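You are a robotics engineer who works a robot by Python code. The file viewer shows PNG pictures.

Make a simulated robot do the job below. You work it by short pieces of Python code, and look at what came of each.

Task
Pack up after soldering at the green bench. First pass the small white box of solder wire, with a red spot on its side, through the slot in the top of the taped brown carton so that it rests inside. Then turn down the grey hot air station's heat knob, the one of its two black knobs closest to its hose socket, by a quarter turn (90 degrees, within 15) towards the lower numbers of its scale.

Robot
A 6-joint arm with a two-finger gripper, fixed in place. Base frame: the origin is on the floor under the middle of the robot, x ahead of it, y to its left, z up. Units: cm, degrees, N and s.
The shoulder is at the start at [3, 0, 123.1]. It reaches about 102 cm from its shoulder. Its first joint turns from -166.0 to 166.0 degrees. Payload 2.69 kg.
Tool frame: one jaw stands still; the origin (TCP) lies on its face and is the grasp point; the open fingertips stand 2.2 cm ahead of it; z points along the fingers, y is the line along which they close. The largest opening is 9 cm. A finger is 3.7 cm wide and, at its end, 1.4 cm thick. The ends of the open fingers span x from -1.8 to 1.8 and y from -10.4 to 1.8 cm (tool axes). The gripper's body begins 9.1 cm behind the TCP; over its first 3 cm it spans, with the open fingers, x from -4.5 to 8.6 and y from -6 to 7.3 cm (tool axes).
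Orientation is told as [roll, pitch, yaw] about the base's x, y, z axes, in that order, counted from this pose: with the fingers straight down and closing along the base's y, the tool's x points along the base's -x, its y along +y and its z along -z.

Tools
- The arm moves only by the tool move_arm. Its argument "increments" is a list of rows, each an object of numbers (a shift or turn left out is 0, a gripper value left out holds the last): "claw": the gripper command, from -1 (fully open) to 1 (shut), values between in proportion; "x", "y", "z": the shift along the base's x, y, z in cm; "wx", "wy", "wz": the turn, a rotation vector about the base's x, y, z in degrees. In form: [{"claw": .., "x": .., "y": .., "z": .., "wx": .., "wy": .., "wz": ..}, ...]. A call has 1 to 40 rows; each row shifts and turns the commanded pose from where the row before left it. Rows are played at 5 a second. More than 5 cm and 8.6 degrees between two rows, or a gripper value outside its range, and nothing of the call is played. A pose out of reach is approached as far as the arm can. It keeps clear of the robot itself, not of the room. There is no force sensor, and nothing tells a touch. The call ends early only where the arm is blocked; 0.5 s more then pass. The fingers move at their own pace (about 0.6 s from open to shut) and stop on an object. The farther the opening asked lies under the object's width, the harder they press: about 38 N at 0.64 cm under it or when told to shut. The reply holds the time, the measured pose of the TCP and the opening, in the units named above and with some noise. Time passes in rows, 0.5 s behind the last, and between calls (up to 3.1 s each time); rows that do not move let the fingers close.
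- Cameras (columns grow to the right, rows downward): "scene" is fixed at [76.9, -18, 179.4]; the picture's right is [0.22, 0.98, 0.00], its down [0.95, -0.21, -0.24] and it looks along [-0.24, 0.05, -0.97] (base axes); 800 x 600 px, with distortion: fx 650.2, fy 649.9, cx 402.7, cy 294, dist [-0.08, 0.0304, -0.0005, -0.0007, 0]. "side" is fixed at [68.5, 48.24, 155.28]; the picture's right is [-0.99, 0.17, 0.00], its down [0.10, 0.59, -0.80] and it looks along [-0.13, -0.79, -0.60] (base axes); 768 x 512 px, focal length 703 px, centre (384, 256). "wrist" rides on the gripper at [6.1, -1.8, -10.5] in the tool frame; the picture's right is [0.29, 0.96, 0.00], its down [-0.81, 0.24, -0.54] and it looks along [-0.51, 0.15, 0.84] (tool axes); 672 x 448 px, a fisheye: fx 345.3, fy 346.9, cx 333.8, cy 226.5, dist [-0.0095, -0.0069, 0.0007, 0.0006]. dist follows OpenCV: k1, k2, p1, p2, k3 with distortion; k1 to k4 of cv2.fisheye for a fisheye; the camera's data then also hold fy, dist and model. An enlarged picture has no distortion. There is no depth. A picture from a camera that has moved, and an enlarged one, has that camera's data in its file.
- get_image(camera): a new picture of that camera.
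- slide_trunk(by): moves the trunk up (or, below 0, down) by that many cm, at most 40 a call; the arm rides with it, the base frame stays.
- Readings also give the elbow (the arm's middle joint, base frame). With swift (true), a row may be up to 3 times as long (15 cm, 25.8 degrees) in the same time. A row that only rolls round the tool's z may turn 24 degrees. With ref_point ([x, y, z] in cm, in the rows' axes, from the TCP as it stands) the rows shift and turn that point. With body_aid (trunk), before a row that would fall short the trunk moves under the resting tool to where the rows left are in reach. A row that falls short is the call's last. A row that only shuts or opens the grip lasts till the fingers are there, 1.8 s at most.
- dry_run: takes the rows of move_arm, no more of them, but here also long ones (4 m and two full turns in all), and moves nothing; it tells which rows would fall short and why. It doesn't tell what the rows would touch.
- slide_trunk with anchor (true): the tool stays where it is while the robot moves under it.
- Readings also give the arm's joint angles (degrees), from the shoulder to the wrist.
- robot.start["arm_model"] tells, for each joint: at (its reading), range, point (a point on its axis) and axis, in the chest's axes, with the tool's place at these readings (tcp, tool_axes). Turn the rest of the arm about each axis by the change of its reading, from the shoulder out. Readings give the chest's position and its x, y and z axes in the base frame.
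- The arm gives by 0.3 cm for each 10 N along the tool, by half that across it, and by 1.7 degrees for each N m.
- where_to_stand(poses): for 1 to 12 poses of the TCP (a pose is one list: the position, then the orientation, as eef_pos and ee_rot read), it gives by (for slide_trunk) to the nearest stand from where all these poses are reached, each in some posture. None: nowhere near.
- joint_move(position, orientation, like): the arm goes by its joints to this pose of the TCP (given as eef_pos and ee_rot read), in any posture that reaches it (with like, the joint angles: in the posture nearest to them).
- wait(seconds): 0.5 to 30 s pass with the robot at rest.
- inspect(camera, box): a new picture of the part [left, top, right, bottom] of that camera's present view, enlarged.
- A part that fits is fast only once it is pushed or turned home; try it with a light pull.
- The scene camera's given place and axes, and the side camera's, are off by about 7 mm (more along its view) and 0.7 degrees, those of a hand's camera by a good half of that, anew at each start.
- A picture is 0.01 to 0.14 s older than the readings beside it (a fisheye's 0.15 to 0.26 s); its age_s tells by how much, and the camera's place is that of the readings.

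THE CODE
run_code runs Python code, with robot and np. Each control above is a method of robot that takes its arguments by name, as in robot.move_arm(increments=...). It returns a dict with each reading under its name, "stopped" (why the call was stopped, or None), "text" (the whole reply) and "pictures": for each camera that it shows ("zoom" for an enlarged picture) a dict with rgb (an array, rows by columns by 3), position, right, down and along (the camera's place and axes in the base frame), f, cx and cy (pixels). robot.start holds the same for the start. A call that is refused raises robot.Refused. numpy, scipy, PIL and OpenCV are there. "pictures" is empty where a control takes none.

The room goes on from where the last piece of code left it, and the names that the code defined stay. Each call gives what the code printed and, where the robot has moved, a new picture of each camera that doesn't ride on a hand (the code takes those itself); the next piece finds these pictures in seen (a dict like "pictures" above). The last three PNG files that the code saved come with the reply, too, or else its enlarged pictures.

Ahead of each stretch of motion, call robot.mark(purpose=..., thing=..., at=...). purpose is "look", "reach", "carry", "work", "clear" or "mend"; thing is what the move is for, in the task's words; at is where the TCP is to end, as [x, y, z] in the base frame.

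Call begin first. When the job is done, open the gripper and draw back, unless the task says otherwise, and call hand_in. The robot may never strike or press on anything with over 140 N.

Request:
begin()

```text
The code runs in /workdir/runs/start0.
time_s: 0.0
eef_pos: [48.39, 19.13, 120.03]
ee_rot: [-0.1, 0.2, -0.1]
finger_gap: 8.99
joint angles: [-22.9, 16.3, 0.0, 106.5, 0.0, 57.1, 22.9]
elbow: [17.1, 5.7, 161.16]
trunk travel left (down, up): [-30.0, 24.0]
chest position: [0.3, 0.06, 123.09]
chest axes: [[1.0, -0.0004, -0.0024], [0.0004, 1.0, -0.0008], [0.0024, 0.0008, 1.0]]
at 0 s; pictures: scene, side
```

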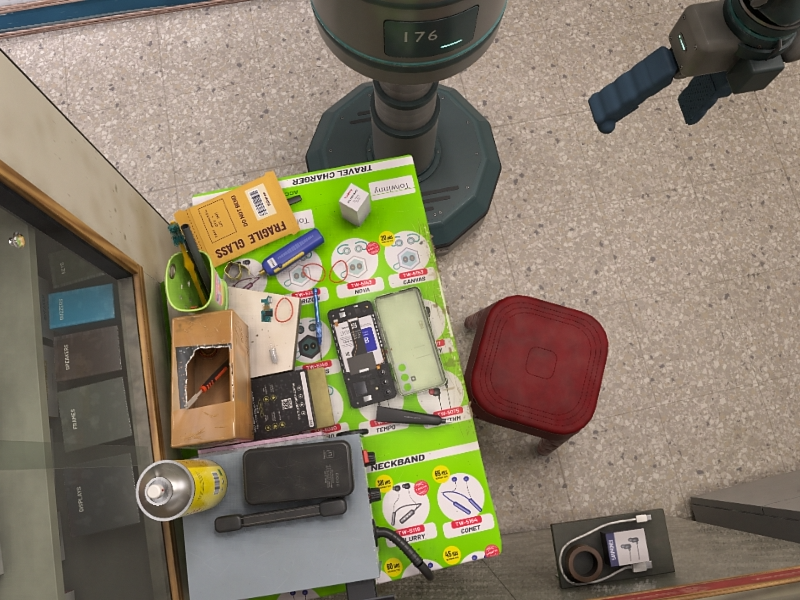

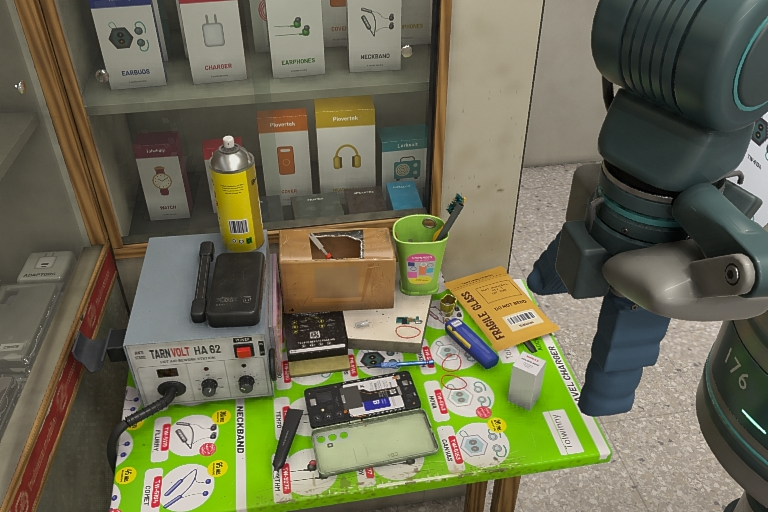

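```python
import json
from PIL import Image
print({k:v for k,v in robot.start.items() if k not in ('pictures','text')})
for c,p in robot.start['pictures'].items():
    print(c,{k:v for k,v in p.items() if k!='rgb'})
def save(p,name):
    Image.fromarray(np.array(p['rgb']).astype(np.uint8)).save(name)
Z={}
def zoom(cam,box,name):
    r=robot.inspect(camera=cam,box=box)
    p=r['pictures']['zoom']
    Z[name]=p
    save(p,name+'.png')
    print(name,p['rgb'].shape,{k:v for k,v in p.items() if k!='rgb'})
    return p
zoom('scene',[310,165,400,245],'sc_box')
zoom('side',[480,335,580,420],'sd_box')
zoom('side',[120,320,290,430],'sd_knob')
```

```text
{'stopped': None, 'time_s': 0.0, 'eef_pos': [48.39, 19.13, 120.03], 'ee_rot': [-0.1, 0.2, -0.1], 'finger_gap': 8.99, 'joint angles': [-22.9, 16.3, 0.0, 106.5, 0.0, 57.1, 22.9], 'elbow': [17.1, 5.7, 161.16], 'trunk travel left (down, up)': [-30.0, 24.0], 'chest position': [0.3, 0.06, 123.09], 'chest axes': [[1.0, -0.0004, -0.0024], [0.0004, 1.0, -0.0008], [0.0024, 0.0008, 1.0]], 'arm_model': {'at': [-22.89, 16.33, 0.0, 106.5, -0.05, 57.09, 22.93], 'range': [[-164.0, 164.0], [-84.0, 118.0], [0.0, 0.0], [2.0, 147.0], [-164.0, 164.0], [-115.0, 115.0], [-172.0, 172.0]], 'point': [[2.74, -0.09, -17.24], [2.7, -0.1, 0.07], [5.82, 1.22, 11.76], [16.61, 5.78, 37.92], [27.87, 10.53, 34.78], [47.61, 18.86, 21.03], [47.63, 18.87, 14.03]], 'axis': [[0.0024, 0.0008, -1.0], [-0.3889, 0.9213, -0.0002], [0.0, 0.0, 0.0], [-0.3889, 0.9213, -0.0002], [0.7754, 0.3273, -0.5401], [-0.3893, 0.9211, -0.0008], [0.0039, 0.0007, -1.0]], 'slides': [False, False, False, False, False, False, False], 'tcp': [47.7, 18.88, -2.77], 'tool_axes': [[-1.0, 0.0003, -0.0039], [0.0003, 1.0, 0.0007], [0.0039, 0.0007, -1.0]]}}
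scene {'position': array([ 76.9, -18. , 179.4]), 'right': array([0.2152, 0.9766, 0.    ]), 'down': array([ 0.9475, -0.2088, -0.2422]), 'along': array([-0.2365,  0.0521, -0.9702]), 'f': 650.2, 'cx': 402.7, 'cy': 294.0, 'fy': 649.9, 'dist': array([-0.08  ,  0.0304, -0.0005, -0.0007,  0.    ]), 'model': 'radial', 'age_s': 0.113}
wrist {'position': array([ 42.23,  17.44, 130.63]), 'right': array([-2.890e-01,  9.573e-01, -5.000e-04]), 'down': array([0.8087, 0.2444, 0.5351]), 'along': array([ 0.5123,  0.1542, -0.8448]), 'f': 345.3, 'cx': 333.8, 'cy': 226.5, 'fy': 346.9, 'dist': array([-0.0095, -0.0069,  0.0007,  0.0006]), 'model': 'fisheye', 'age_s': 0.203}
side {'position': array([ 68.5 ,  48.24, 155.28]), 'right': array([-0.9858,  0.1681,  0.    ]), 'down': array([ 0.101 ,  0.5919, -0.7997]), 'along': array([-0.1345, -0.7883, -0.6005]), 'f': 703.1, 'cx': 384.0, 'cy': 256.0, 'age_s': 0.086}
sc_box (602, 800, 3) {'position': array([ 76.9, -18. , 179.4]), 'right': array([0.2152, 0.9766, 0.    ]), 'down': array([ 0.9475, -0.2088, -0.2422]), 'along': array([-0.2365,  0.0521, -0.9702]), 'f': 4856.6, 'cx': 757.6, 'cy': 968.1, 'age_s': 0.113}
sd_box (512, 768, 3) {'position': array([ 68.5 ,  48.24, 155.28]), 'right': array([-0.9858,  0.1681,  0.    ]), 'down': array([ 0.101 ,  0.5919, -0.7997]), 'along': array([-0.1345, -0.7883, -0.6005]), 'f': 4235.2, 'cx': -495.4, 'cy': -475.9, 'age_s': 0.086}
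sd_knob (512, 768, 3) {'position': array([ 68.5 ,  48.24, 155.28]), 'right': array([-0.9858,  0.1681,  0.    ]), 'down': array([ 0.101 ,  0.5919, -0.7997]), 'along': array([-0.1345, -0.7883, -0.6005]), 'f': 3176.4, 'cx': 1192.7, 'cy': -281.6, 'age_s': 0.086}
at 0 s; pictures: sc_box.png, sd_box.png, sd_knob.png
```

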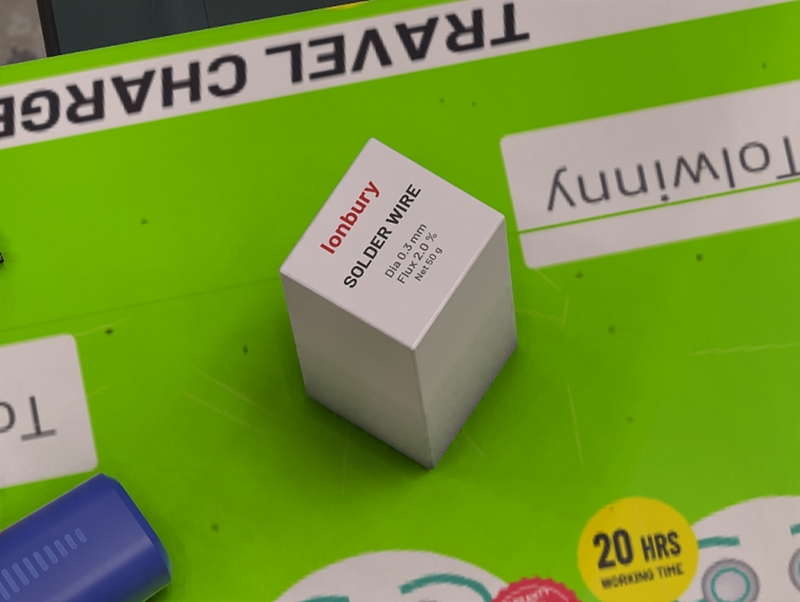

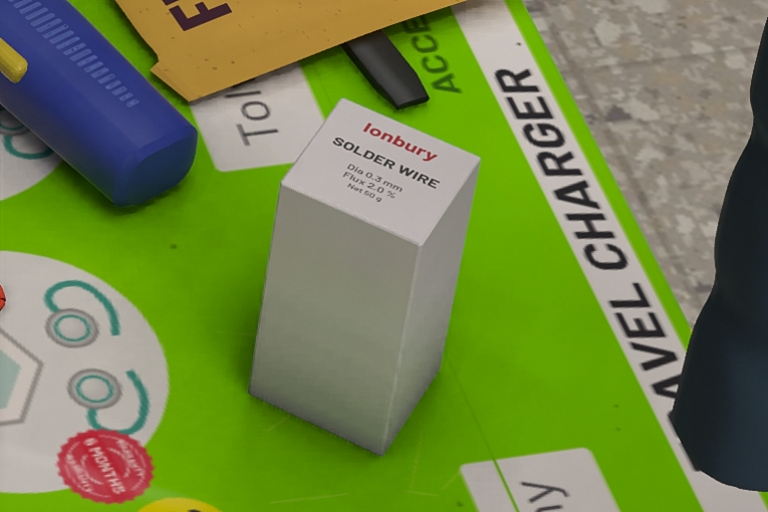

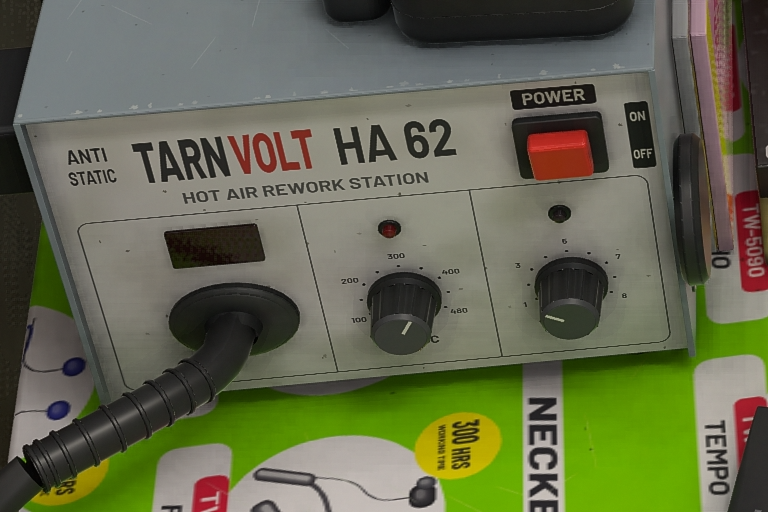

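```python
zoom('scene',[150,300,290,460],'sc_cart')
zoom('side',[265,205,415,325],'sd_cart')
zoom('scene',[320,420,450,590],'sc_knob')
save(robot.start['pictures']['wrist'],'w0.png')
```

```text
sc_cart (602, 800, 3) {'position': array([ 76.9, -18. , 179.4]), 'right': array([0.2152, 0.9766, 0.    ]), 'down': array([ 0.9475, -0.2088, -0.2422]), 'along': array([-0.2365,  0.0521, -0.9702]), 'f': 2402.9, 'cx': 1083.1, 'cy': -22.4, 'age_s': 0.113}
sd_cart (512, 768, 3) {'position': array([ 68.5 ,  48.24, 155.28]), 'right': array([-0.9858,  0.1681,  0.    ]), 'down': array([ 0.101 ,  0.5919, -0.7997]), 'along': array([-0.1345, -0.7883, -0.6005]), 'f': 2999.9, 'cx': 571.7, 'cy': 217.6, 'age_s': 0.086}
sc_knob (602, 800, 3) {'position': array([ 76.9, -18. , 179.4]), 'right': array([0.2152, 0.9766, 0.    ]), 'down': array([ 0.9475, -0.2088, -0.2422]), 'along': array([-0.2365,  0.0521, -0.9702]), 'f': 2235.8, 'cx': 461.5, 'cy': -435.0, 'age_s': 0.113}
at 0 s; pictures: sd_cart.png, sc_knob.png, w0.png
```

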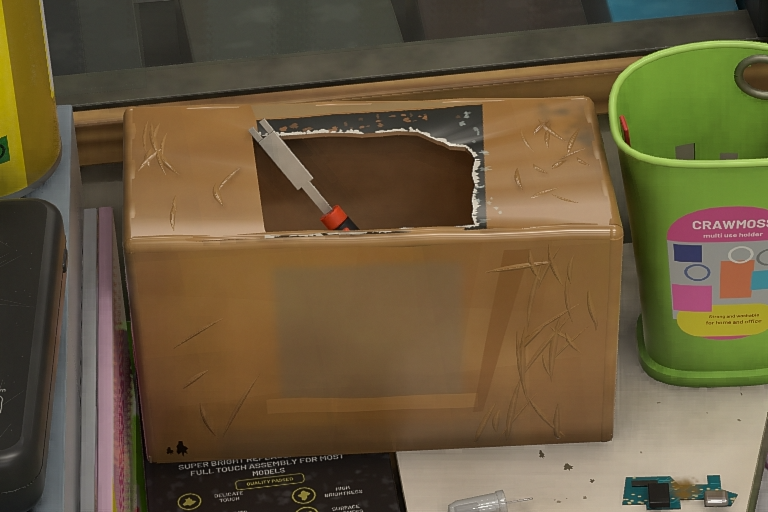

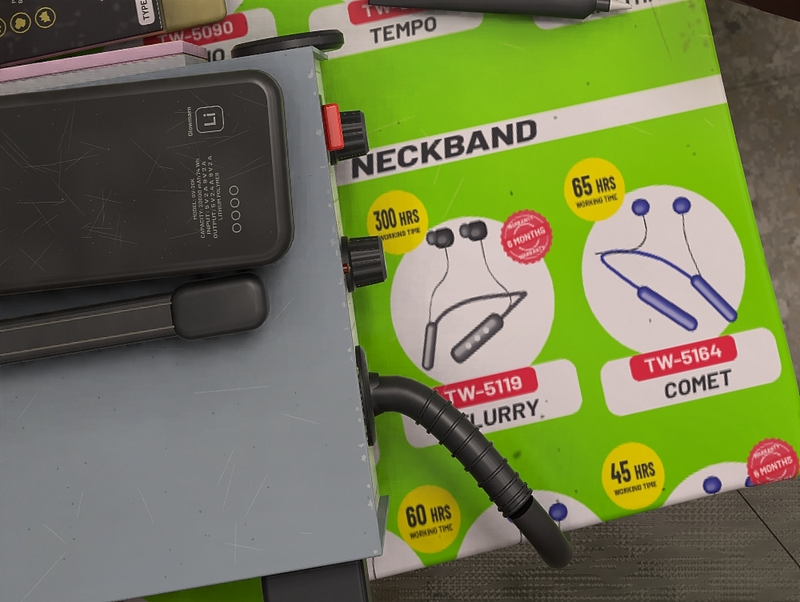

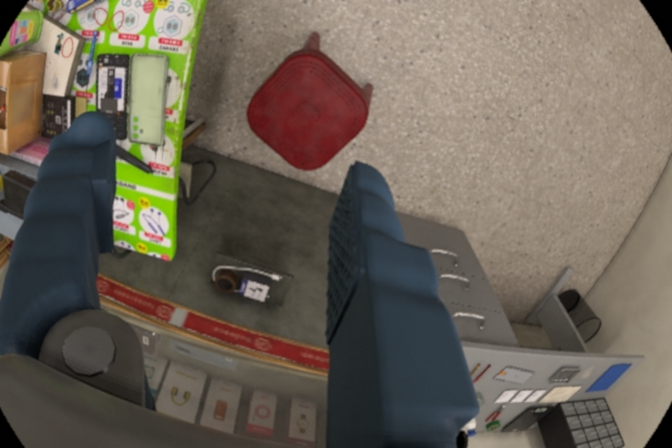

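View /workdir/runs/start0/sc_cart.png

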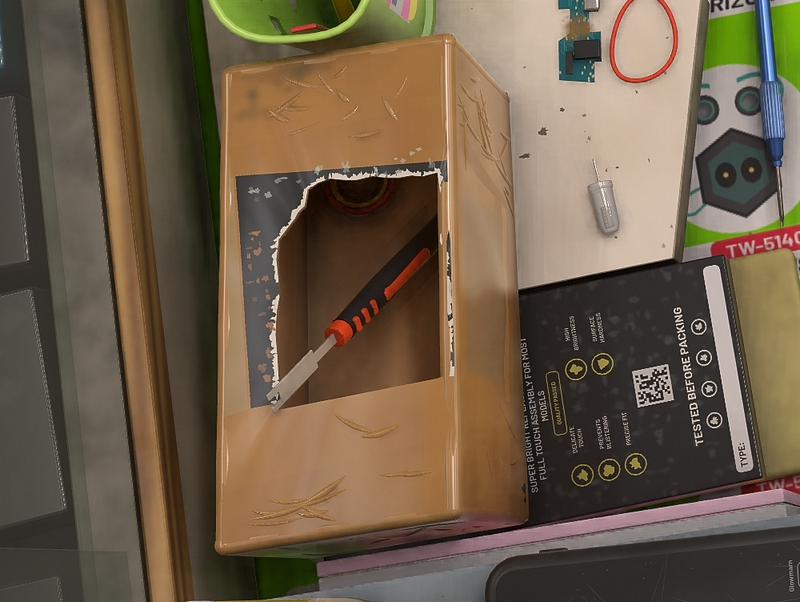

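```python
import cv2
from scipy.spatial.transform import Rotation as Rot
np.set_printoptions(precision=2,suppress=True)
def ray(p,uv):
    uv=np.array(uv,float)
    f=p['f'];fy=p.get('fy',f)
    K=np.array([[f,0,p['cx']],[0,fy,p['cy']],[0,0,1.]])
    m=p.get('model')
    if m=='fisheye':
        n=cv2.fisheye.undistortPoints(uv.reshape(1,1,2),K,np.array(p['dist'],float)).ravel()
    elif m=='radial':
        n=cv2.undistortPoints(uv.reshape(1,1,2),K,np.array(p['dist'],float)).ravel()
    else:
        n=np.array([(uv[0]-p['cx'])/f,(uv[1]-p['cy'])/fy])
    d=n[0]*np.array(p['right'])+n[1]*np.array(p['down'])+np.array(p['along'])
    return np.array(p['position'],float),d/np.linalg.norm(d)
def proj(p,X):
    X=np.atleast_2d(np.array(X,float))-np.array(p['position'])
    C=np.stack([X@p['right'],X@p['down'],X@p['along']],1)
    f=p['f'];fy=p.get('fy',f)
    K=np.array([[f,0,p['cx']],[0,fy,p['cy']],[0,0,1.]])
    m=p.get('model')
    if m=='fisheye':
        return cv2.fisheye.projectPoints(C.reshape(-1,1,3),np.zeros(3),np.zeros(3),K,np.array(p['dist'],float))[0].reshape(-1,2)
    d=np.array(p['dist'],float) if m=='radial' else np.zeros(5)
    return cv2.projectPoints(C,np.zeros(3),np.zeros(3),K,d)[0].reshape(-1,2)
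def tri(*obs):
    A=np.zeros((3,3));b=np.zeros(3);rs=[]
    for p,uv in obs:
        o,d=ray(Z[p] if isinstance(p,str) else p,uv);M=np.eye(3)-np.outer(d,d);A+=M;b+=M@o;rs.append((o,M))
    X=np.linalg.solve(A,b)
    return X,np.array([M@(X-o) for o,M in rs])
def onz(p,uv,z):
    o,d=ray(Z[p] if isinstance(p,str) else p,uv);return o+d*(z-o[2])/d[2]
P={
'bt_a':(('sc_box',(373,138)),('sd_box',(480,158))),
'bt_b':(('sc_box',(280,270)),('sd_box',(342,98))),
'bt_c':(('sc_box',(414,349)),('sd_box',(281,183))),
'bt_d':(('sc_box',(504,216)),('sd_box',(421,246))),
'bb_c':(('sc_box',(432,469)),('sd_box',(248,392))),
'bb_d':(('sc_box',(518,344)),('sd_box',(383,456))),
'ct_near_front':(('sc_cart',(450,36)),('sd_cart',(620,229))),
'ct_near_back':(('sc_cart',(223,69)),('sd_cart',(591,98))),
'ct_far_back':(('sc_cart',(217,553)),('sd_cart',(126,108))),
'ct_far_front':(('sc_cart',(453,516)),('sd_cart',(125,240))),
'slot_far_front':(('sc_cart',(440,379)),('sd_cart',(265,232))),
'slot_near_front':(('sc_cart',(438,174)),('sd_cart',(475,225))),
'blk_near_back':(('sc_cart',(236,176)),('sd_cart',(482,105))),
'tooltip':(('sc_cart',(272,409)),('sd_cart',(256,123))),
'toolneck':(('sc_cart',(333,338)),('sd_cart',(327,212))),
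'cb_near_front':(('sc_cart',(510,94)),('sd_cart',(612,440))),
'cb_far_front':(('sc_cart',(528,520)),('sd_cart',(147,462))),
'st_top_r':(('sc_knob',(316,47)),('sd_knob',(655,69))),
'st_top_l':(('sc_knob',(381,555)),('sd_knob',(15,124))),
'knob':(('sc_knob',(384,259)),('sd_knob',(401,334))),
'knob2':(('sc_knob',(366,132)),('sd_knob',(570,319))),
}
T={}
for k,v in P.items():
    T[k],e=tri(*v);print(k,T[k],e[0]*2)
```

```text
bt_a [ 34.35 -16.93  84.27] [-0.  0.  0.]
bt_b [ 36.84 -19.42  84.22] [ 0.02 -0.   -0.01]
bt_c [ 39.13 -17.02  84.18] [-0.01  0.    0.  ]
bt_d [ 36.61 -14.59  84.17] [-0.02  0.    0.01]
bb_c [ 39.11 -17.12  76.9 ] [-0.04  0.    0.02]
bb_d [ 36.59 -14.64  76.91] [-0.09  0.    0.04]
ct_near_front [ 52.04 -37.4   89.32] [ 0.13  0.   -0.04]
ct_near_back [ 51.49 -46.13  89.15] [ 0.3   0.01 -0.09]
ct_far_back [ 69.35 -48.78  88.92] [ 0.23  0.02 -0.03]
ct_far_front [ 69.86 -40.11  89.05] [ 0.13  0.01 -0.01]
slot_far_front [ 64.8  -39.84  88.97] [ 0.1   0.01 -0.02]
slot_near_front [ 57.2  -38.69  89.19] [ 0.11  0.01 -0.03]
blk_near_back [ 55.76 -46.14  89.31] [ 0.3   0.01 -0.08]
tooltip [ 64.61 -45.9   89.61] [ 0.04  0.   -0.01]
toolneck [ 62.11 -44.25  86.33] [ 0.29  0.02 -0.05]
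cb_near_front [ 52.24 -37.5   79.07] [ 0.11  0.   -0.03]
cb_far_front [ 69.91 -39.67  78.7 ] [ 0.24  0.02 -0.02]
st_top_r [ 72.74 -22.95  90.01] [-0.23 -0.02  0.01]
st_top_l [ 91.43 -24.32  89.5 ] [-0.19 -0.03 -0.03]
knob [ 81.53 -22.41  80.67] [-0.22 -0.03 -0.01]
knob2 [ 76.3  -22.08  80.75] [-0.16 -0.02  0.  ]
at 0 s; pictures: none, as the robot has not moved
```

```python
p=zoom('scene',[165,335,245,420],'sc_slot')
a=np.array(p['rgb']).astype(float)/255
Image.fromarray((np.clip(a**0.55,0,1)*255).astype(np.uint8)).resize((1600,1204),Image.LANCZOS).save('sc_slot_b.png')
p=zoom('side',[295,222,385,272],'sd_slot')
a=np.array(p['rgb']).astype(float)/255
Image.fromarray((np.clip(a**0.55,0,1)*255).astype(np.uint8)).resize((1536,1024),Image.LANCZOS).save('sd_slot_b.png')
```

```text
sc_slot (602, 800, 3) {'position': array([ 76.9, -18. , 179.4]), 'right': array([0.22, 0.98, 0.  ]), 'down': array([ 0.95, -0.21, -0.24]), 'along': array([-0.24,  0.05, -0.97]), 'f': 4522.3, 'cx': 1788.0, 'cy': -287.0, 'age_s': 0.113}
sd_slot (512, 768, 3) {'position': array([ 68.5 ,  48.24, 155.28]), 'right': array([-0.99,  0.17,  0.  ]), 'down': array([ 0.1 ,  0.59, -0.8 ]), 'along': array([-0.13, -0.79, -0.6 ]), 'f': 5999.8, 'cx': 759.5, 'cy': 332.8, 'age_s': 0.086}
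at 0 s; pictures: sc_slot_b.png, sd_slot.png, sd_slot_b.png
```

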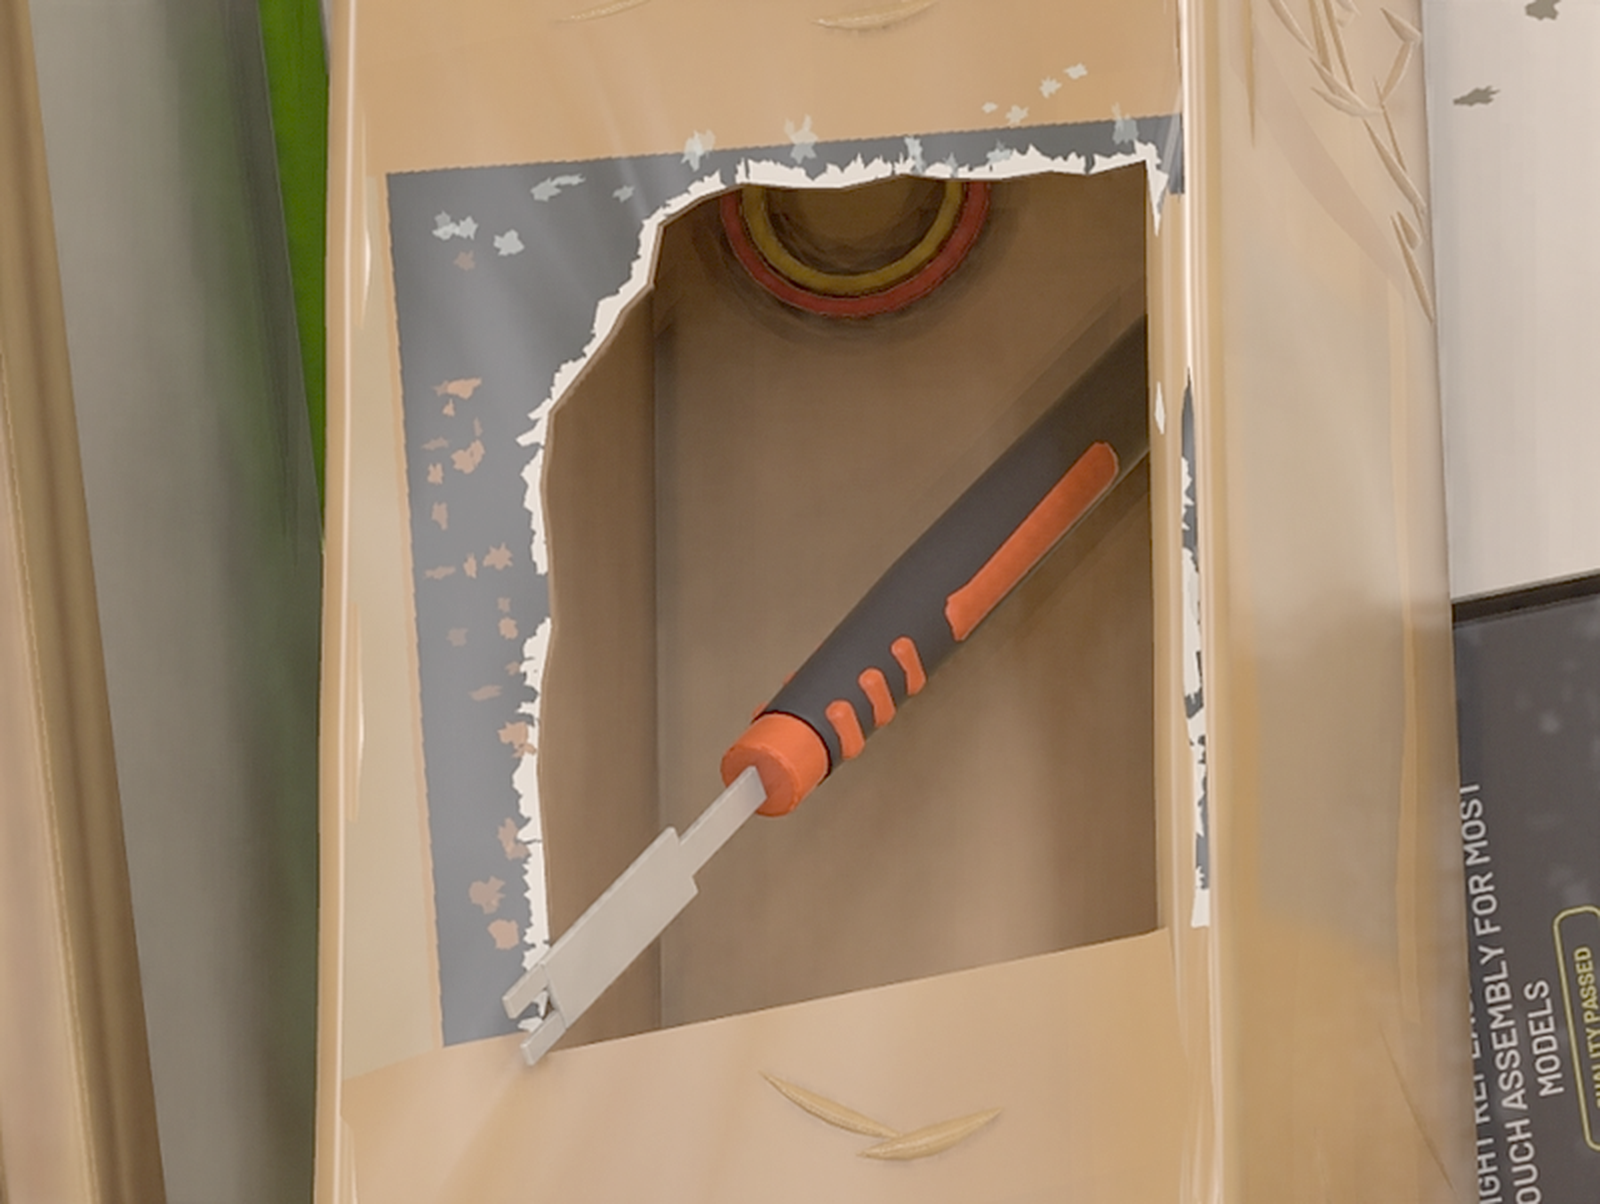

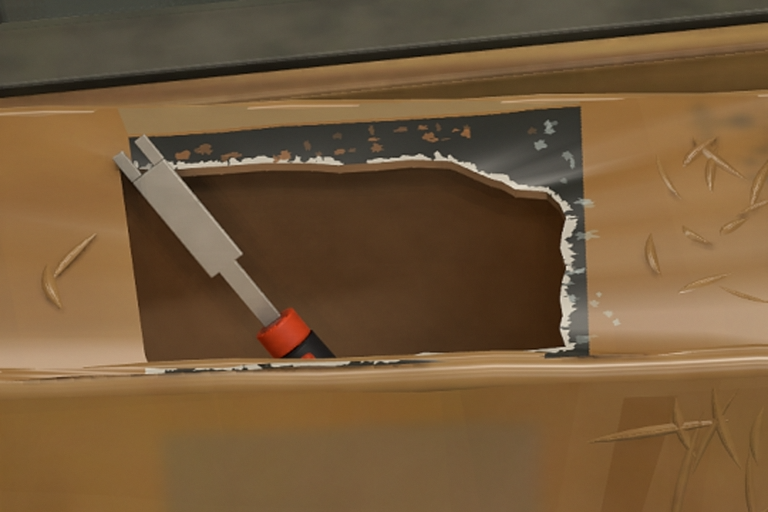

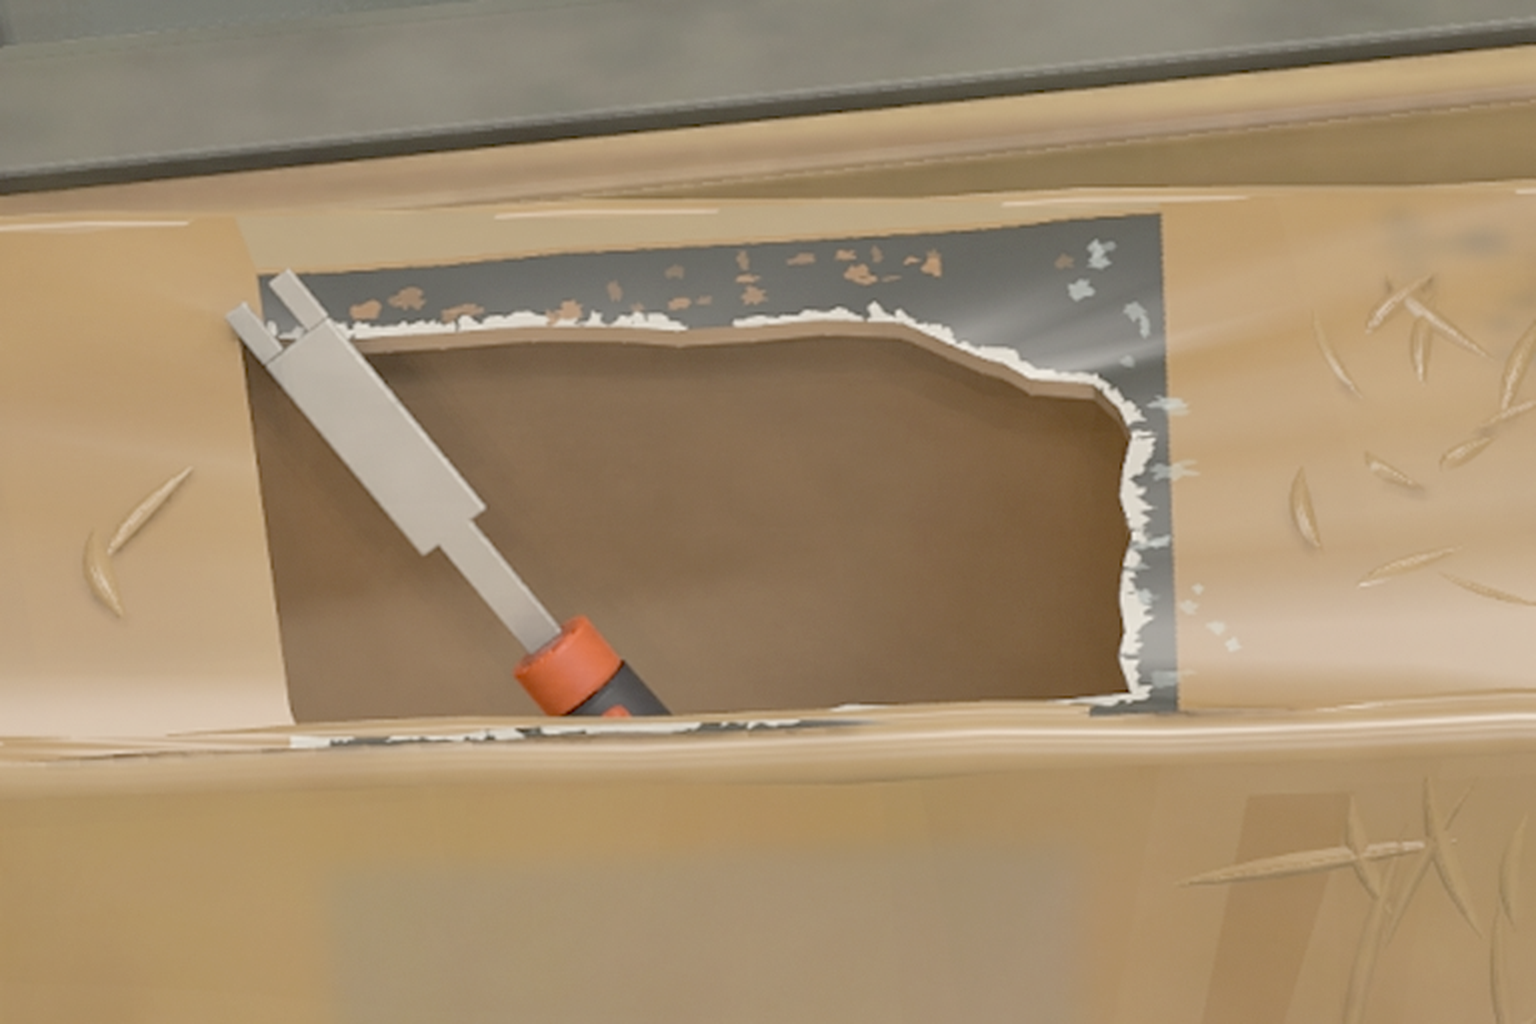

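```python
h=lambda u,v:((u+.5)/2-.5,(v+.5)/2-.5)
Q={'tipA':((506,1003),(280,276)),'tipB':((526,1055),(235,312)),'shA':((672,829),(485,510)),'shB':((696,889),(425,555)),'neck':((758,782),(545,642)),
'blk':((386,174),(1161,213)),'s1':((551,414),(900,324)),'s2':((663,222),(1094,386)),'s3':((741,184),(1131,433)),'s4':((1145,161),(1130,695)),'s5':((1160,929),(293,722))}
for k,(a,b) in Q.items():
    T[k],e=tri(('sc_slot',h(*a)),('sd_slot',h(*b)));print(k,T[k],e[0]*2)
tip=(T['tipA']+T['tipB'])/2
d=T['neck']-tip;d/=np.linalg.norm(d);print('dir',d)
slot_px=[(549,1050),(540,770),(551,620),(546,480),(551,414),(620,315),(652,285),(663,222),(741,184),(840,188),(905,175),(1040,179),(1145,161),(1148,600),(1160,929)]
slot=np.array([onz('sc_slot',h(*q),89.15) for q in slot_px]);print(slot)
# handle axis points along the line
o=T['neck']
for q in [(800,745),(930,600),(1040,485),(1146,380)]:
    oo,dd=ray(Z['sc_slot'],h(*q))
    s=np.linalg.lstsq(np.stack([d,-dd],1),oo-o,rcond=None)[0]
    print(q,o+d*s[0],oo+dd*s[1])
for q in [(655,300),(660,1020),(855,315),(725,200),(988,200)]:
    print(q,onz('sc_slot',h(*q),79.3))
import matplotlib; matplotlib.use('Agg')
```

```text
tipA [ 64.25 -45.96  89.7 ] [ 0.28  0.02 -0.05]
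tipB [ 64.72 -45.96  89.34] [ 0.25  0.02 -0.04]
shA [ 62.56 -44.76  87.59] [ 0.22  0.01 -0.04]
shB [ 63.15 -44.73  87.15] [ 0.24  0.02 -0.04]
neck [ 62.09 -44.19  86.38] [ 0.24  0.02 -0.04]
blk [ 55.76 -46.15  89.32] [ 0.29  0.01 -0.07]
s1 [ 58.48 -44.9   89.2 ] [ 0.25  0.01 -0.06]
s2 [ 56.8  -43.52  89.24] [ 0.25  0.01 -0.06]
s3 [ 56.58 -42.7   89.24] [ 0.23  0.01 -0.06]
s4 [ 57.19 -38.71  89.19] [ 0.19  0.01 -0.04]
s5 [ 64.77 -39.76  89.06] [ 0.16  0.01 -0.03]
dir [-0.55  0.41 -0.72]
[[ 64.57 -45.8   89.15]
 [ 61.83 -45.52  89.15]
 [ 60.38 -45.21  89.15]
 [ 58.98 -45.07  89.15]
 [ 58.33 -44.93  89.15]
 [ 57.49 -44.12  89.15]
 [ 57.26 -43.76  89.15]
 [ 56.65 -43.56  89.15]
 [ 56.43 -42.74  89.15]
 [ 56.69 -41.77  89.15]
 [ 56.7  -41.12  89.15]
 [ 57.03 -39.79  89.15]
 [ 57.08 -38.73  89.15]
 [ 61.46 -39.37  89.15]
 [ 64.7  -39.75  89.15]]
(800, 745) [ 61.64 -43.85  85.79] [ 61.59 -43.89  85.81]
(930, 600) [ 60.18 -42.78  83.89] [ 60.07 -42.85  83.93]
(1040, 485) [ 58.94 -41.85  82.26] [ 58.82 -41.94  82.3 ]
(1146, 380) [ 57.73 -40.96  80.67] [ 57.63 -41.03  80.71]
(655, 300) [ 55.29 -46.56  79.3 ]
(660, 1020) [ 63.17 -47.61  79.3 ]
(855, 315) [ 55.94 -44.41  79.3 ]
(725, 200) [ 54.34 -45.64  79.3 ]
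(988, 200) [ 54.97 -42.77  79.3 ]
Traceback (most recent call last):
  File "code5", line 18, in <module>
    import matplotlib; matplotlib.use('Agg')
    ^^^^^^^^^^^^^^^^^
ModuleNotFoundError: No module named 'matplotlib'
at 0 s; pictures: none, as the robot has not moved
```

```python
zoom('scene',[570,0,800,170],'sc_grip')
zoom('side',[500,150,768,430],'sd_grip')
def Rof(rpy):
    return Rot.from_euler('xyz',rpy,degrees=True).as_matrix()@np.diag([-1,1,-1.])
def rpyof(R):
    return Rot.from_matrix(R@np.diag([-1,1,-1.])).as_euler('xyz',degrees=True)
R0=Rof(robot.start['ee_rot']);p0=np.array(robot.start['eef_pos'])
for n in ['sc_grip','sd_grip']:
    im=np.array(Z[n]['rgb']).astype(np.uint8).copy()
    for q in [(0,0,0),(1.8,0,2.2),(-1.8,0,2.2),(1.8,1.8,2.2),(-1.8,1.8,2.2),(1.8,-9,2.2),(-1.8,-9,2.2),(1.8,-10.4,2.2),(-1.8,-10.4,2.2),(0,0,-9.1)]:
        uv=proj(Z[n],p0+R0@np.array(q))[0]
        cv2.circle(im,(int(uv[0]),int(uv[1])),3,(255,0,0),-1)
    im=(255*(im/255.)**0.6).astype(np.uint8)
    Image.fromarray(im).save(n+'_o.png')
```

```text
sc_grip (602, 800, 3) {'position': array([ 76.9, -18. , 179.4]), 'right': array([0.22, 0.98, 0.  ]), 'down': array([ 0.95, -0.21, -0.24]), 'along': array([-0.24,  0.05, -0.97]), 'f': 2125.0, 'cx': -551.6, 'cy': 1004.7, 'age_s': 0.113}
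sd_grip (512, 768, 3) {'position': array([ 68.5 ,  48.24, 155.28]), 'right': array([-0.99,  0.17,  0.  ]), 'down': array([ 0.1 ,  0.59, -0.8 ]), 'along': array([-0.13, -0.79, -0.6 ]), 'f': 1285.7, 'cx': 65.8, 'cy': 193.8, 'age_s': 0.086}
at 0 s; pictures: sd_grip.png, sc_grip_o.png, sd_grip_o.png
```

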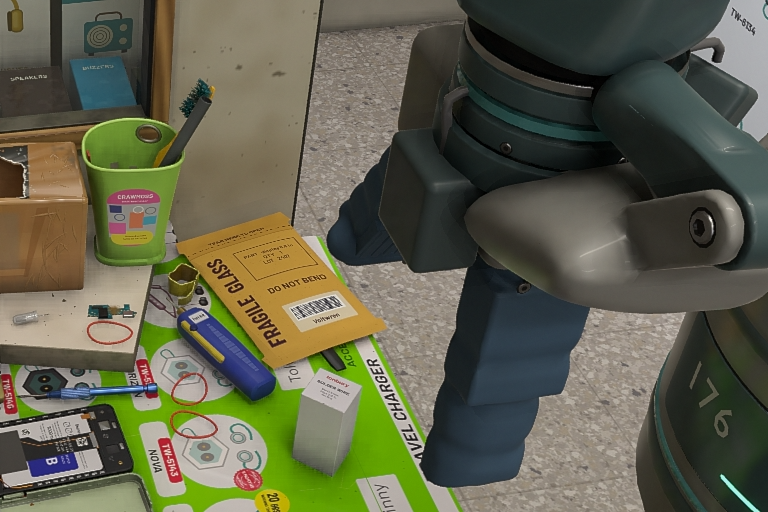

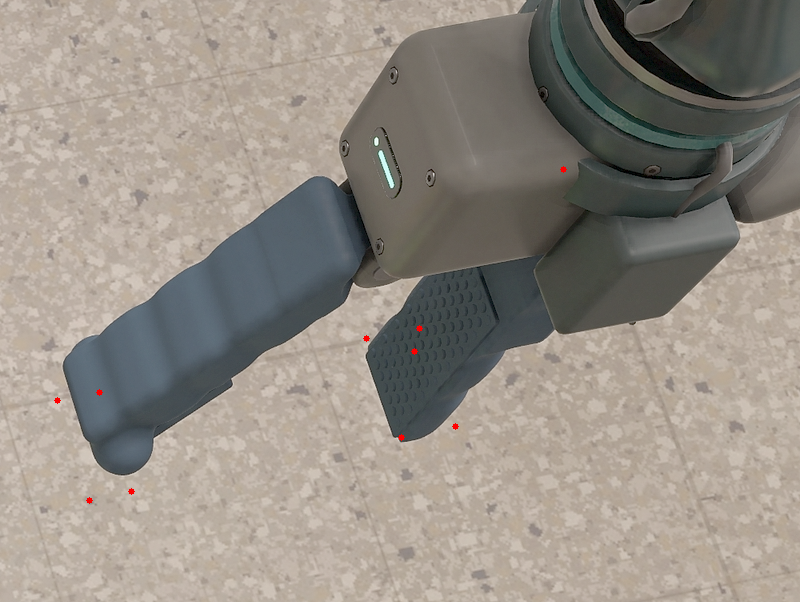

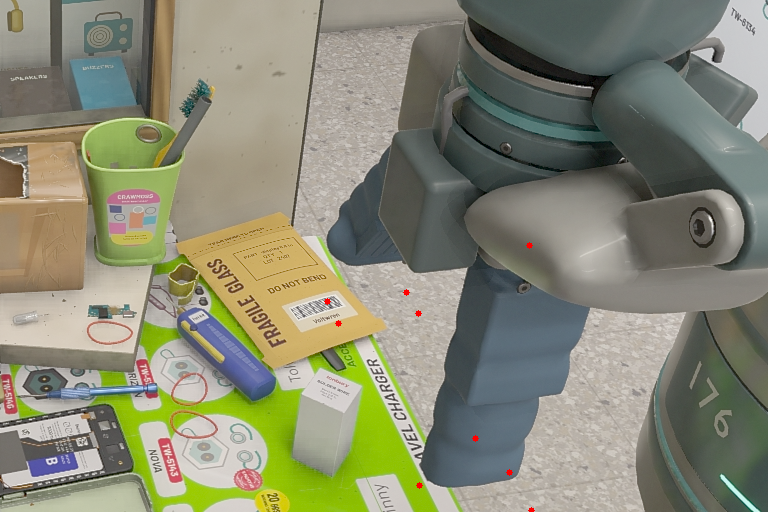

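```python
zoom('side',[190,368,232,404],'sd_k1')
zoom('scene',[355,475,400,515],'sc_k1')
```

```text
sd_k1 (512, 768, 3) {'position': array([ 68.5 ,  48.24, 155.28]), 'right': array([-0.99,  0.17,  0.  ]), 'down': array([ 0.1 ,  0.59, -0.8 ]), 'along': array([-0.13, -0.79, -0.6 ]), 'f': 9999.7, 'cx': 2844.4, 'cy': -1592.9, 'age_s': 0.086}
sc_k1 (602, 800, 3) {'position': array([ 76.9, -18. , 179.4]), 'right': array([0.22, 0.98, 0.  ]), 'down': array([ 0.95, -0.21, -0.24]), 'along': array([-0.24,  0.05, -0.97]), 'f': 9522.1, 'cx': 771.7, 'cy': -2669.3, 'age_s': 0.113}
at 0 s; pictures: sd_k1.png, sc_k1.png
```

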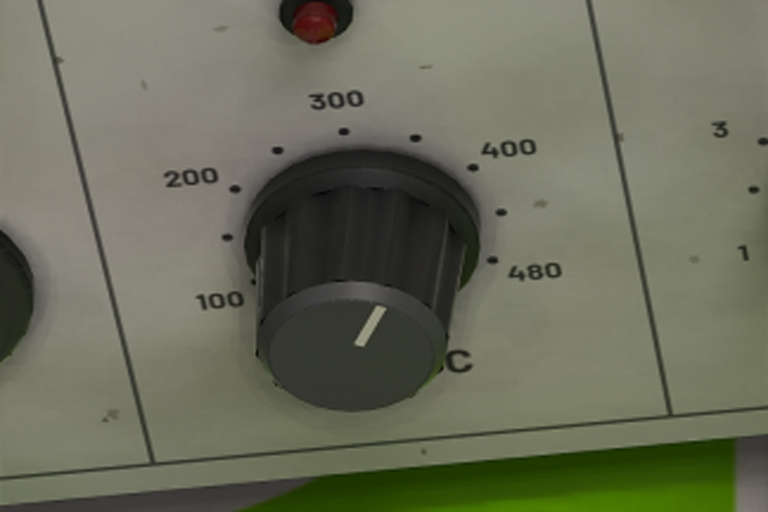

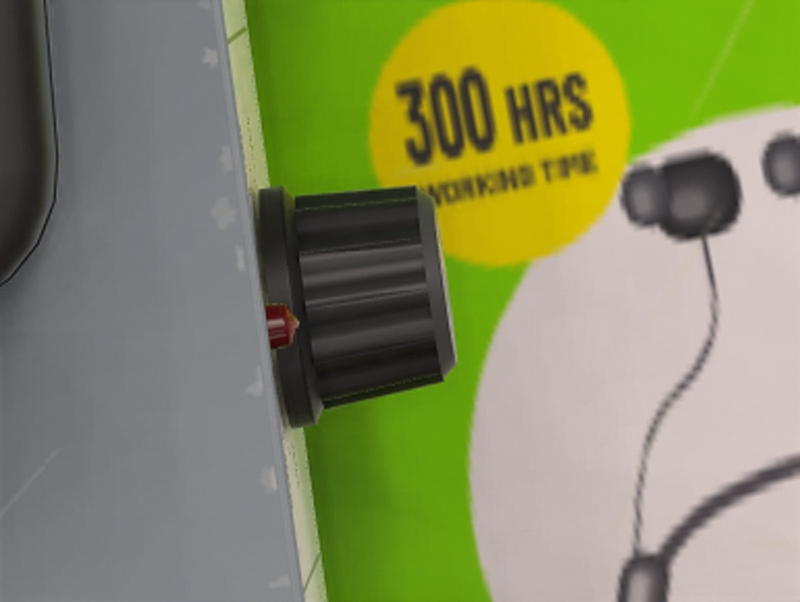

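```python
K,e=tri(('sd_k1',(352,354)),('sc_k1',(445,281)));print('knob face',K,e)
ex=T['st_top_l']-T['st_top_r'];ex[2]=0;ex/=np.linalg.norm(ex)
ax=np.array([-ex[1],ex[0],0]);ez=np.array([0,0,1.]);print(ex,ax)
def onplane(p,uv,P0,n):
    o,d=ray(Z[p] if isinstance(p,str) else p,uv);return o+d*((P0-o)@n)/(d@n)
def ang(v): return np.degrees(np.arctan2(-(v@ex),v@ez))
a=onplane('sd_k1',(360,345),K,ax);b=onplane('sd_k1',(381,308),K,ax);print('pointer cw',ang(b-a),ang(b-K))
Pn=K-1.85*ax
dots=np.array([onplane('sd_k1',q,Pn,ax) for q in [(227,237),(235,188),(278,150),(344,131),(415,138),(473,167),(501,212),(492,260)]])
D=np.stack([(dots-Pn)@ex,(dots-Pn)@ez],1)
s=np.linalg.lstsq(np.c_[2*D,np.ones(len(D))],(D**2).sum(1),rcond=None)[0];print('dots centre',s[:2],np.sqrt(s[2]+s[0]**2+s[1]**2))
print(np.degrees(np.arctan2(-(D[:,0]-s[0]),D[:,1]-s[1])))
print('table edge',[onz('sc_knob',q,76.9) for q in [(708,10),(800,450)]])
def knobpose(th,ph,K=K,xk=0.8,zk=1.2):
    th,ph=np.radians([th,ph])
    r=np.cos(ph)*ez+np.sin(ph)*ex
    b=np.cos(th)*ax+np.sin(th)*r
    x=-np.sin(th)*ax+np.cos(th)*r
    z=-b;y=np.cross(z,x);R=np.stack([x,y,z],1)
    return (K-0.5*ax)-R@np.array([xk,-1.05,zk]),R
for th in (25,35,45):
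  for ph in (-55,-20,-10,-5,0,10,20,45):
    p,R=knobpose(th,ph);w=p-23.8*R[:,2]
    r=robot.where_to_stand(poses=[list(p)+list(rpyof(R))])
    print(th,ph,w,round(np.hypot(w[0]-3,w[1]),1),r['text'][:100].replace('\n',' '))
```

```text
knob face [ 81.51 -22.37  80.59] [[ 0.08  0.01  0.  ]
 [-0.08 -0.01 -0.  ]]
[ 1.   -0.07  0.  ] [0.07 1.   0.  ]
pointer cw 28.88489899542909 35.84143942383117
dots centre [-0.01 -0.11] 1.351075214398334
[-91.7  -61.22 -30.86  -0.26  29.48  58.74  88.26 118.67]
table edge [array([74.47, -6.1 , 76.9 ]), array([93.35, -6.72, 76.9 ])]
25 -55 [74.51  0.7  85.37] 71.5 by: -30.0
25 -20 [78.81  0.38 89.48] 75.8 by: None
25 -10 [80.42  0.27 90.1 ] 77.4 by: None
25 -5 [81.25  0.2  90.3 ] 78.3 by: None
25 0 [82.11  0.14 90.43] 79.1 by: None
25 10 [83.83  0.02 90.46] 80.8 by: None
25 20 [85.53 -0.11 90.19] 82.5 by: None
25 45 [89.35 -0.39 88.29] 86.4 by: None
35 -55 [71.22 -1.13 87.58] 68.2 by: -30.0
35 -20 [77.35 -1.57 93.09] 74.4 by: -30.0
35 -10 [79.6  -1.74 93.88] 76.6 by: None
35 -5 [80.77 -1.82 94.13] 77.8 by: None
35 0 [81.96 -1.91 94.27] 79.0 by: None
35 10 [84.34 -2.08 94.25] 81.4 by: None
35 20 [86.69 -2.26 93.81] 83.7 by: None
35 45 [91.91 -2.64 91.01] 89.0 by: None
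45 -55 [68.23 -3.61 89.54] 65.3 by: -30.0
45 -20 [75.99 -4.17 96.31] 73.1 by: -20.0
45 -10 [78.81 -4.38 97.26] 75.9 by: None
45 -5 [80.28 -4.49 97.54] 77.4 by: None
45 0 [81.76 -4.6  97.7 ] 78.9 by: None
45 10 [84.74 -4.82 97.62] 81.9 by: None
45 20 [87.66 -5.03 97.03] 84.8 by: None
45 45 [94.13 -5.5  93.43] 91.3 by: None
at 0 s; pictures: scene, side
```

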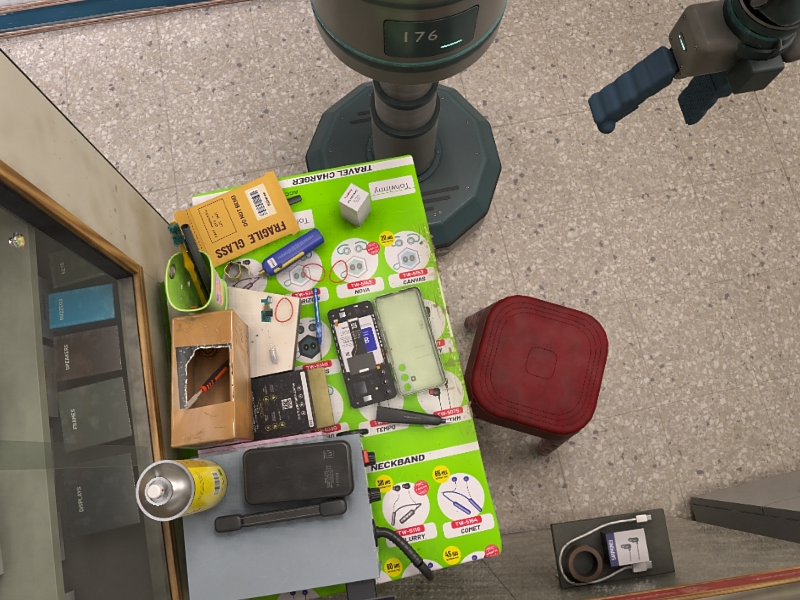

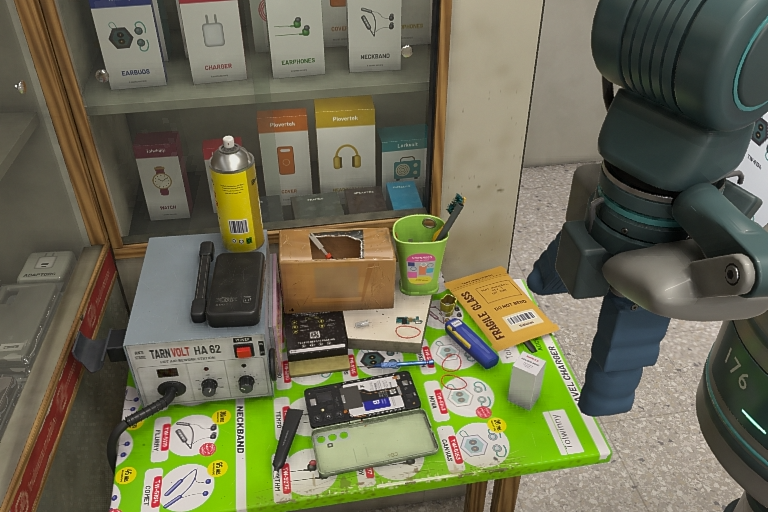

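```python
AM=robot.start['arm_model']
idx=[0,1,3,4,5,6]
q0=np.array(AM['at'])[idx];pts=np.array(AM['point'])[idx];axs=np.array(AM['axis'])[idx];rng=np.array(AM['range'])[idx]
TA=np.array(AM['tool_axes']).T
def fk(q,chest):
    R=np.eye(3);t=np.zeros(3);J=[]
    for i in range(6):
        J.append(R@pts[i]+t+chest)
        Ri=Rot.from_rotvec(axs[i]/np.linalg.norm(axs[i])*np.radians(q[i]-q0[i])).as_matrix()
        t=R@(pts[i]-Ri@pts[i])+t;R=R@Ri
    return R@np.array(AM['tcp'])+t+chest,R@TA,np.array(J)
from scipy.optimize import least_squares
def ik(p,R,chest,qs):
    def f(q):
        a,b,_=fk(q,chest);return np.r_[a-p,Rot.from_matrix(b@R.T).as_rotvec()*20]
    s=least_squares(f,np.clip(qs,rng[:,0]+.01,rng[:,1]-.01),bounds=(rng[:,0],rng[:,1]));return s.x,np.linalg.norm(s.fun)
def row(pa,Ra,pb,Rb,claw=None):
    w=Rot.from_matrix(Rb@Ra.T).as_rotvec(degrees=True);d=np.array(pb)-np.array(pa)
    r=dict(x=float(d[0]),y=float(d[1]),z=float(d[2]),wx=float(w[0]),wy=float(w[1]),wz=float(w[2]))
    if claw is not None:r['claw']=float(claw)
    return r
up=np.array([0,0,28.])
for th in (35,45):
    ps=[(p0,R0)]+[(knobpose(th,ph)[0]+up,knobpose(th,ph)[1]) for ph in range(-55,6,5)]
    rows=[row(*a,*b) for a,b in zip(ps[:-1],ps[1:])]
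    r=robot.dry_run(increments=rows);print(r['text'])
    for ph in (-55,-30,-15,-10,-5,0):
        print(ph,*ik(*knobpose(th,ph),np.array([.3,.06,95.1]),np.array([0,60,50,-90,80,0.])))
```

```text
would fall short: row 13 (row 13: the arm is stretched; short by 0.2 cm and 6.0 degrees; no clear posture reaches the last pose from here; it does with the tool turned by [1.0, -17.0, 24.0] degrees about the base axes; with body_aid the robot looks for a place from which the rows are in reach)
-55 [  0.91  63.27  69.39 -92.96  57.79   8.96] 6.663295681490986e-13
-30 [  1.09  65.44  56.91 -70.79  62.01 -31.79] 4.059355776354334e-14
-15 [  1.22  70.79  42.9  -60.64  71.44 -55.45] 6.391437681115608e-11
-10 [  1.27  73.82  35.98 -58.15  75.86 -63.48] 2.854653342879144e-12
-5 [  1.31  78.52  25.79 -56.13  81.47 -72.53] 6.528893125654378e-14
0 [  1.35  85.22  11.59 -55.05  87.67 -82.91] 0.37664118051178885
would fall short: row 13 (row 13: the arm is stretched; short by 0.2 cm and 6.0 degrees; no clear posture reaches the last pose from here; it does with the tool turned by [0.0, -21.0, 21.0] degrees about the base axes; with body_aid the robot looks for a place from which the rows are in reach)
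-55 [  3.13  57.7   78.15 -99.69  46.76  14.8 ] 3.585454478996853e-14
-30 [  3.2   59.91  63.59 -65.64  51.57 -34.9 ] 4.3394762902868377e-14
-15 [  3.26  65.9   47.83 -51.93  64.51 -59.96] 2.779175603484335e-11
-10 [  3.27  69.25  40.24 -48.89  70.38 -67.7 ] 6.436342484115189e-13
-5 [  3.29  74.2   29.54 -46.52  77.6  -76.  ] 3.468832764909257e-14
0 [  3.31  82.72  11.59 -45.15  86.92 -86.41] 0.34354976295164086
at 0 s; pictures: scene, side
```

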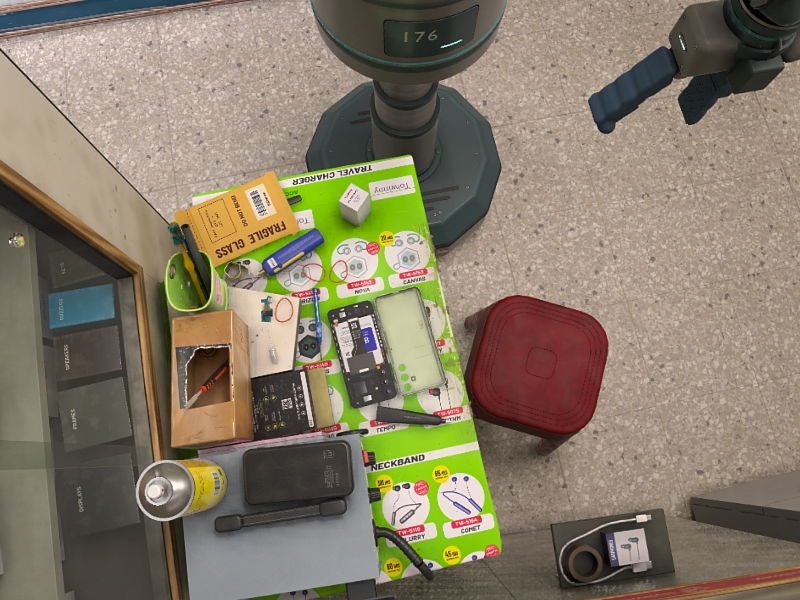

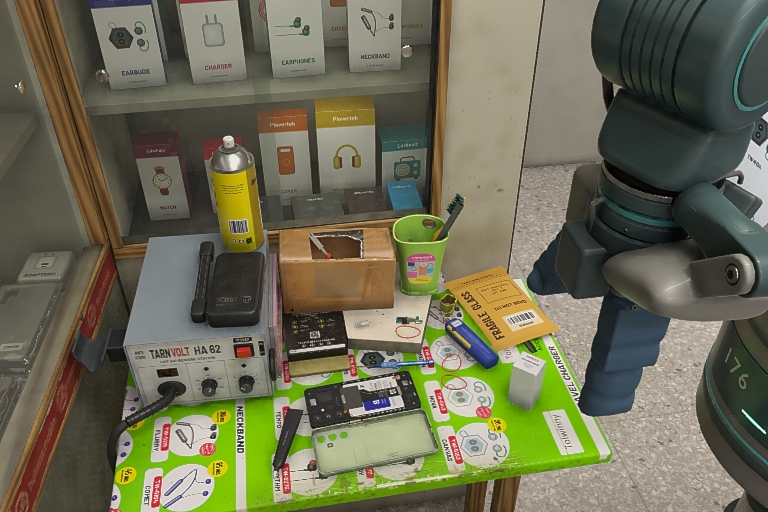

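```python
def tile(cam,box):
    r=robot.inspect(camera=cam,box=[int(b) for b in box]);return r['pictures']['zoom']
def tiles(cam,x0,y0,x1,y1,w,h):
    out=[]
    for y in np.linspace(y0,y1-h,max(1,int(np.ceil((y1-y0)/h)))):
        for x in np.linspace(x0,x1-w,max(1,int(np.ceil((x1-x0)/w)))):
            out.append(tile(cam,[x,y,x+w,y+h]))
    return out
V=[]  # views for calibration
V.append(dict(cam='scene',t=tiles('scene',140,145,520,600,200,150)))
V.append(dict(cam='side',t=tiles('side',100,190,620,512,192,128)))
V.append(dict(cam='wrist',t=tiles('wrist',0,0,220,270,210,140),p=p0,R=R0))
print([len(v['t']) for v in V])
print({k:v for k,v in V[2]['t'][0].items() if k!='rgb'})
save(V[2]['t'][0],'wt0.png')
def Ryaw(ydir_deg):
    a=np.radians(ydir_deg);y=np.array([np.cos(a),np.sin(a),0]);z=np.array([0,0,-1.]);return np.stack([np.cross(y,z),y,z],1)
bc=(T['bt_a']+T['bt_b']+T['bt_c']+T['bt_d'])/4
dd=(T['bt_b']-T['bt_a']+T['bt_c']-T['bt_d'])/2;print(bc,np.degrees(np.arctan2(dd[1],dd[0])),np.linalg.norm(dd))
Rg=Ryaw(-44.5)
ch=np.array([.3,.06,96.1])
pre=bc+Rg[:,1]*2.5;pre[2]=91
print(ik(pre,Rg,ch,np.array([25,10,120,0,50,110.])))
print(ik(pre-[0,0,6],Rg,ch,np.array([25,10,120,0,50,110.])))
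print(ik(p0-[0,0,27],R0,ch,q0))
```

```text
[8, 9, 4]
{'position': array([ 42.23,  17.44, 130.63]), 'right': array([-0.29,  0.96, -0.  ]), 'down': array([0.81, 0.24, 0.54]), 'along': array([ 0.51,  0.15, -0.84]), 'f': 358.0, 'cx': 767.5, 'cy': 767.5, 'age_s': 0.203}
[ 36.73 -16.99  84.21] -44.52449027455036 3.5129821827363124
(array([ 27.72,   7.26, 123.  ,  -0.14,  49.84, 106.87]), np.float64(1.5369698222734012e-12))
(array([ 27.74,  13.03, 126.81,  -0.17,  40.25, 106.88]), np.float64(4.2847221879279257e-13))
(array([-22.9 ,  17.3 , 105.6 ,  -0.01,  57.47,  23.  ]), np.float64(2.480814374413882e-12))
at 0 s; pictures: wt0.png
```

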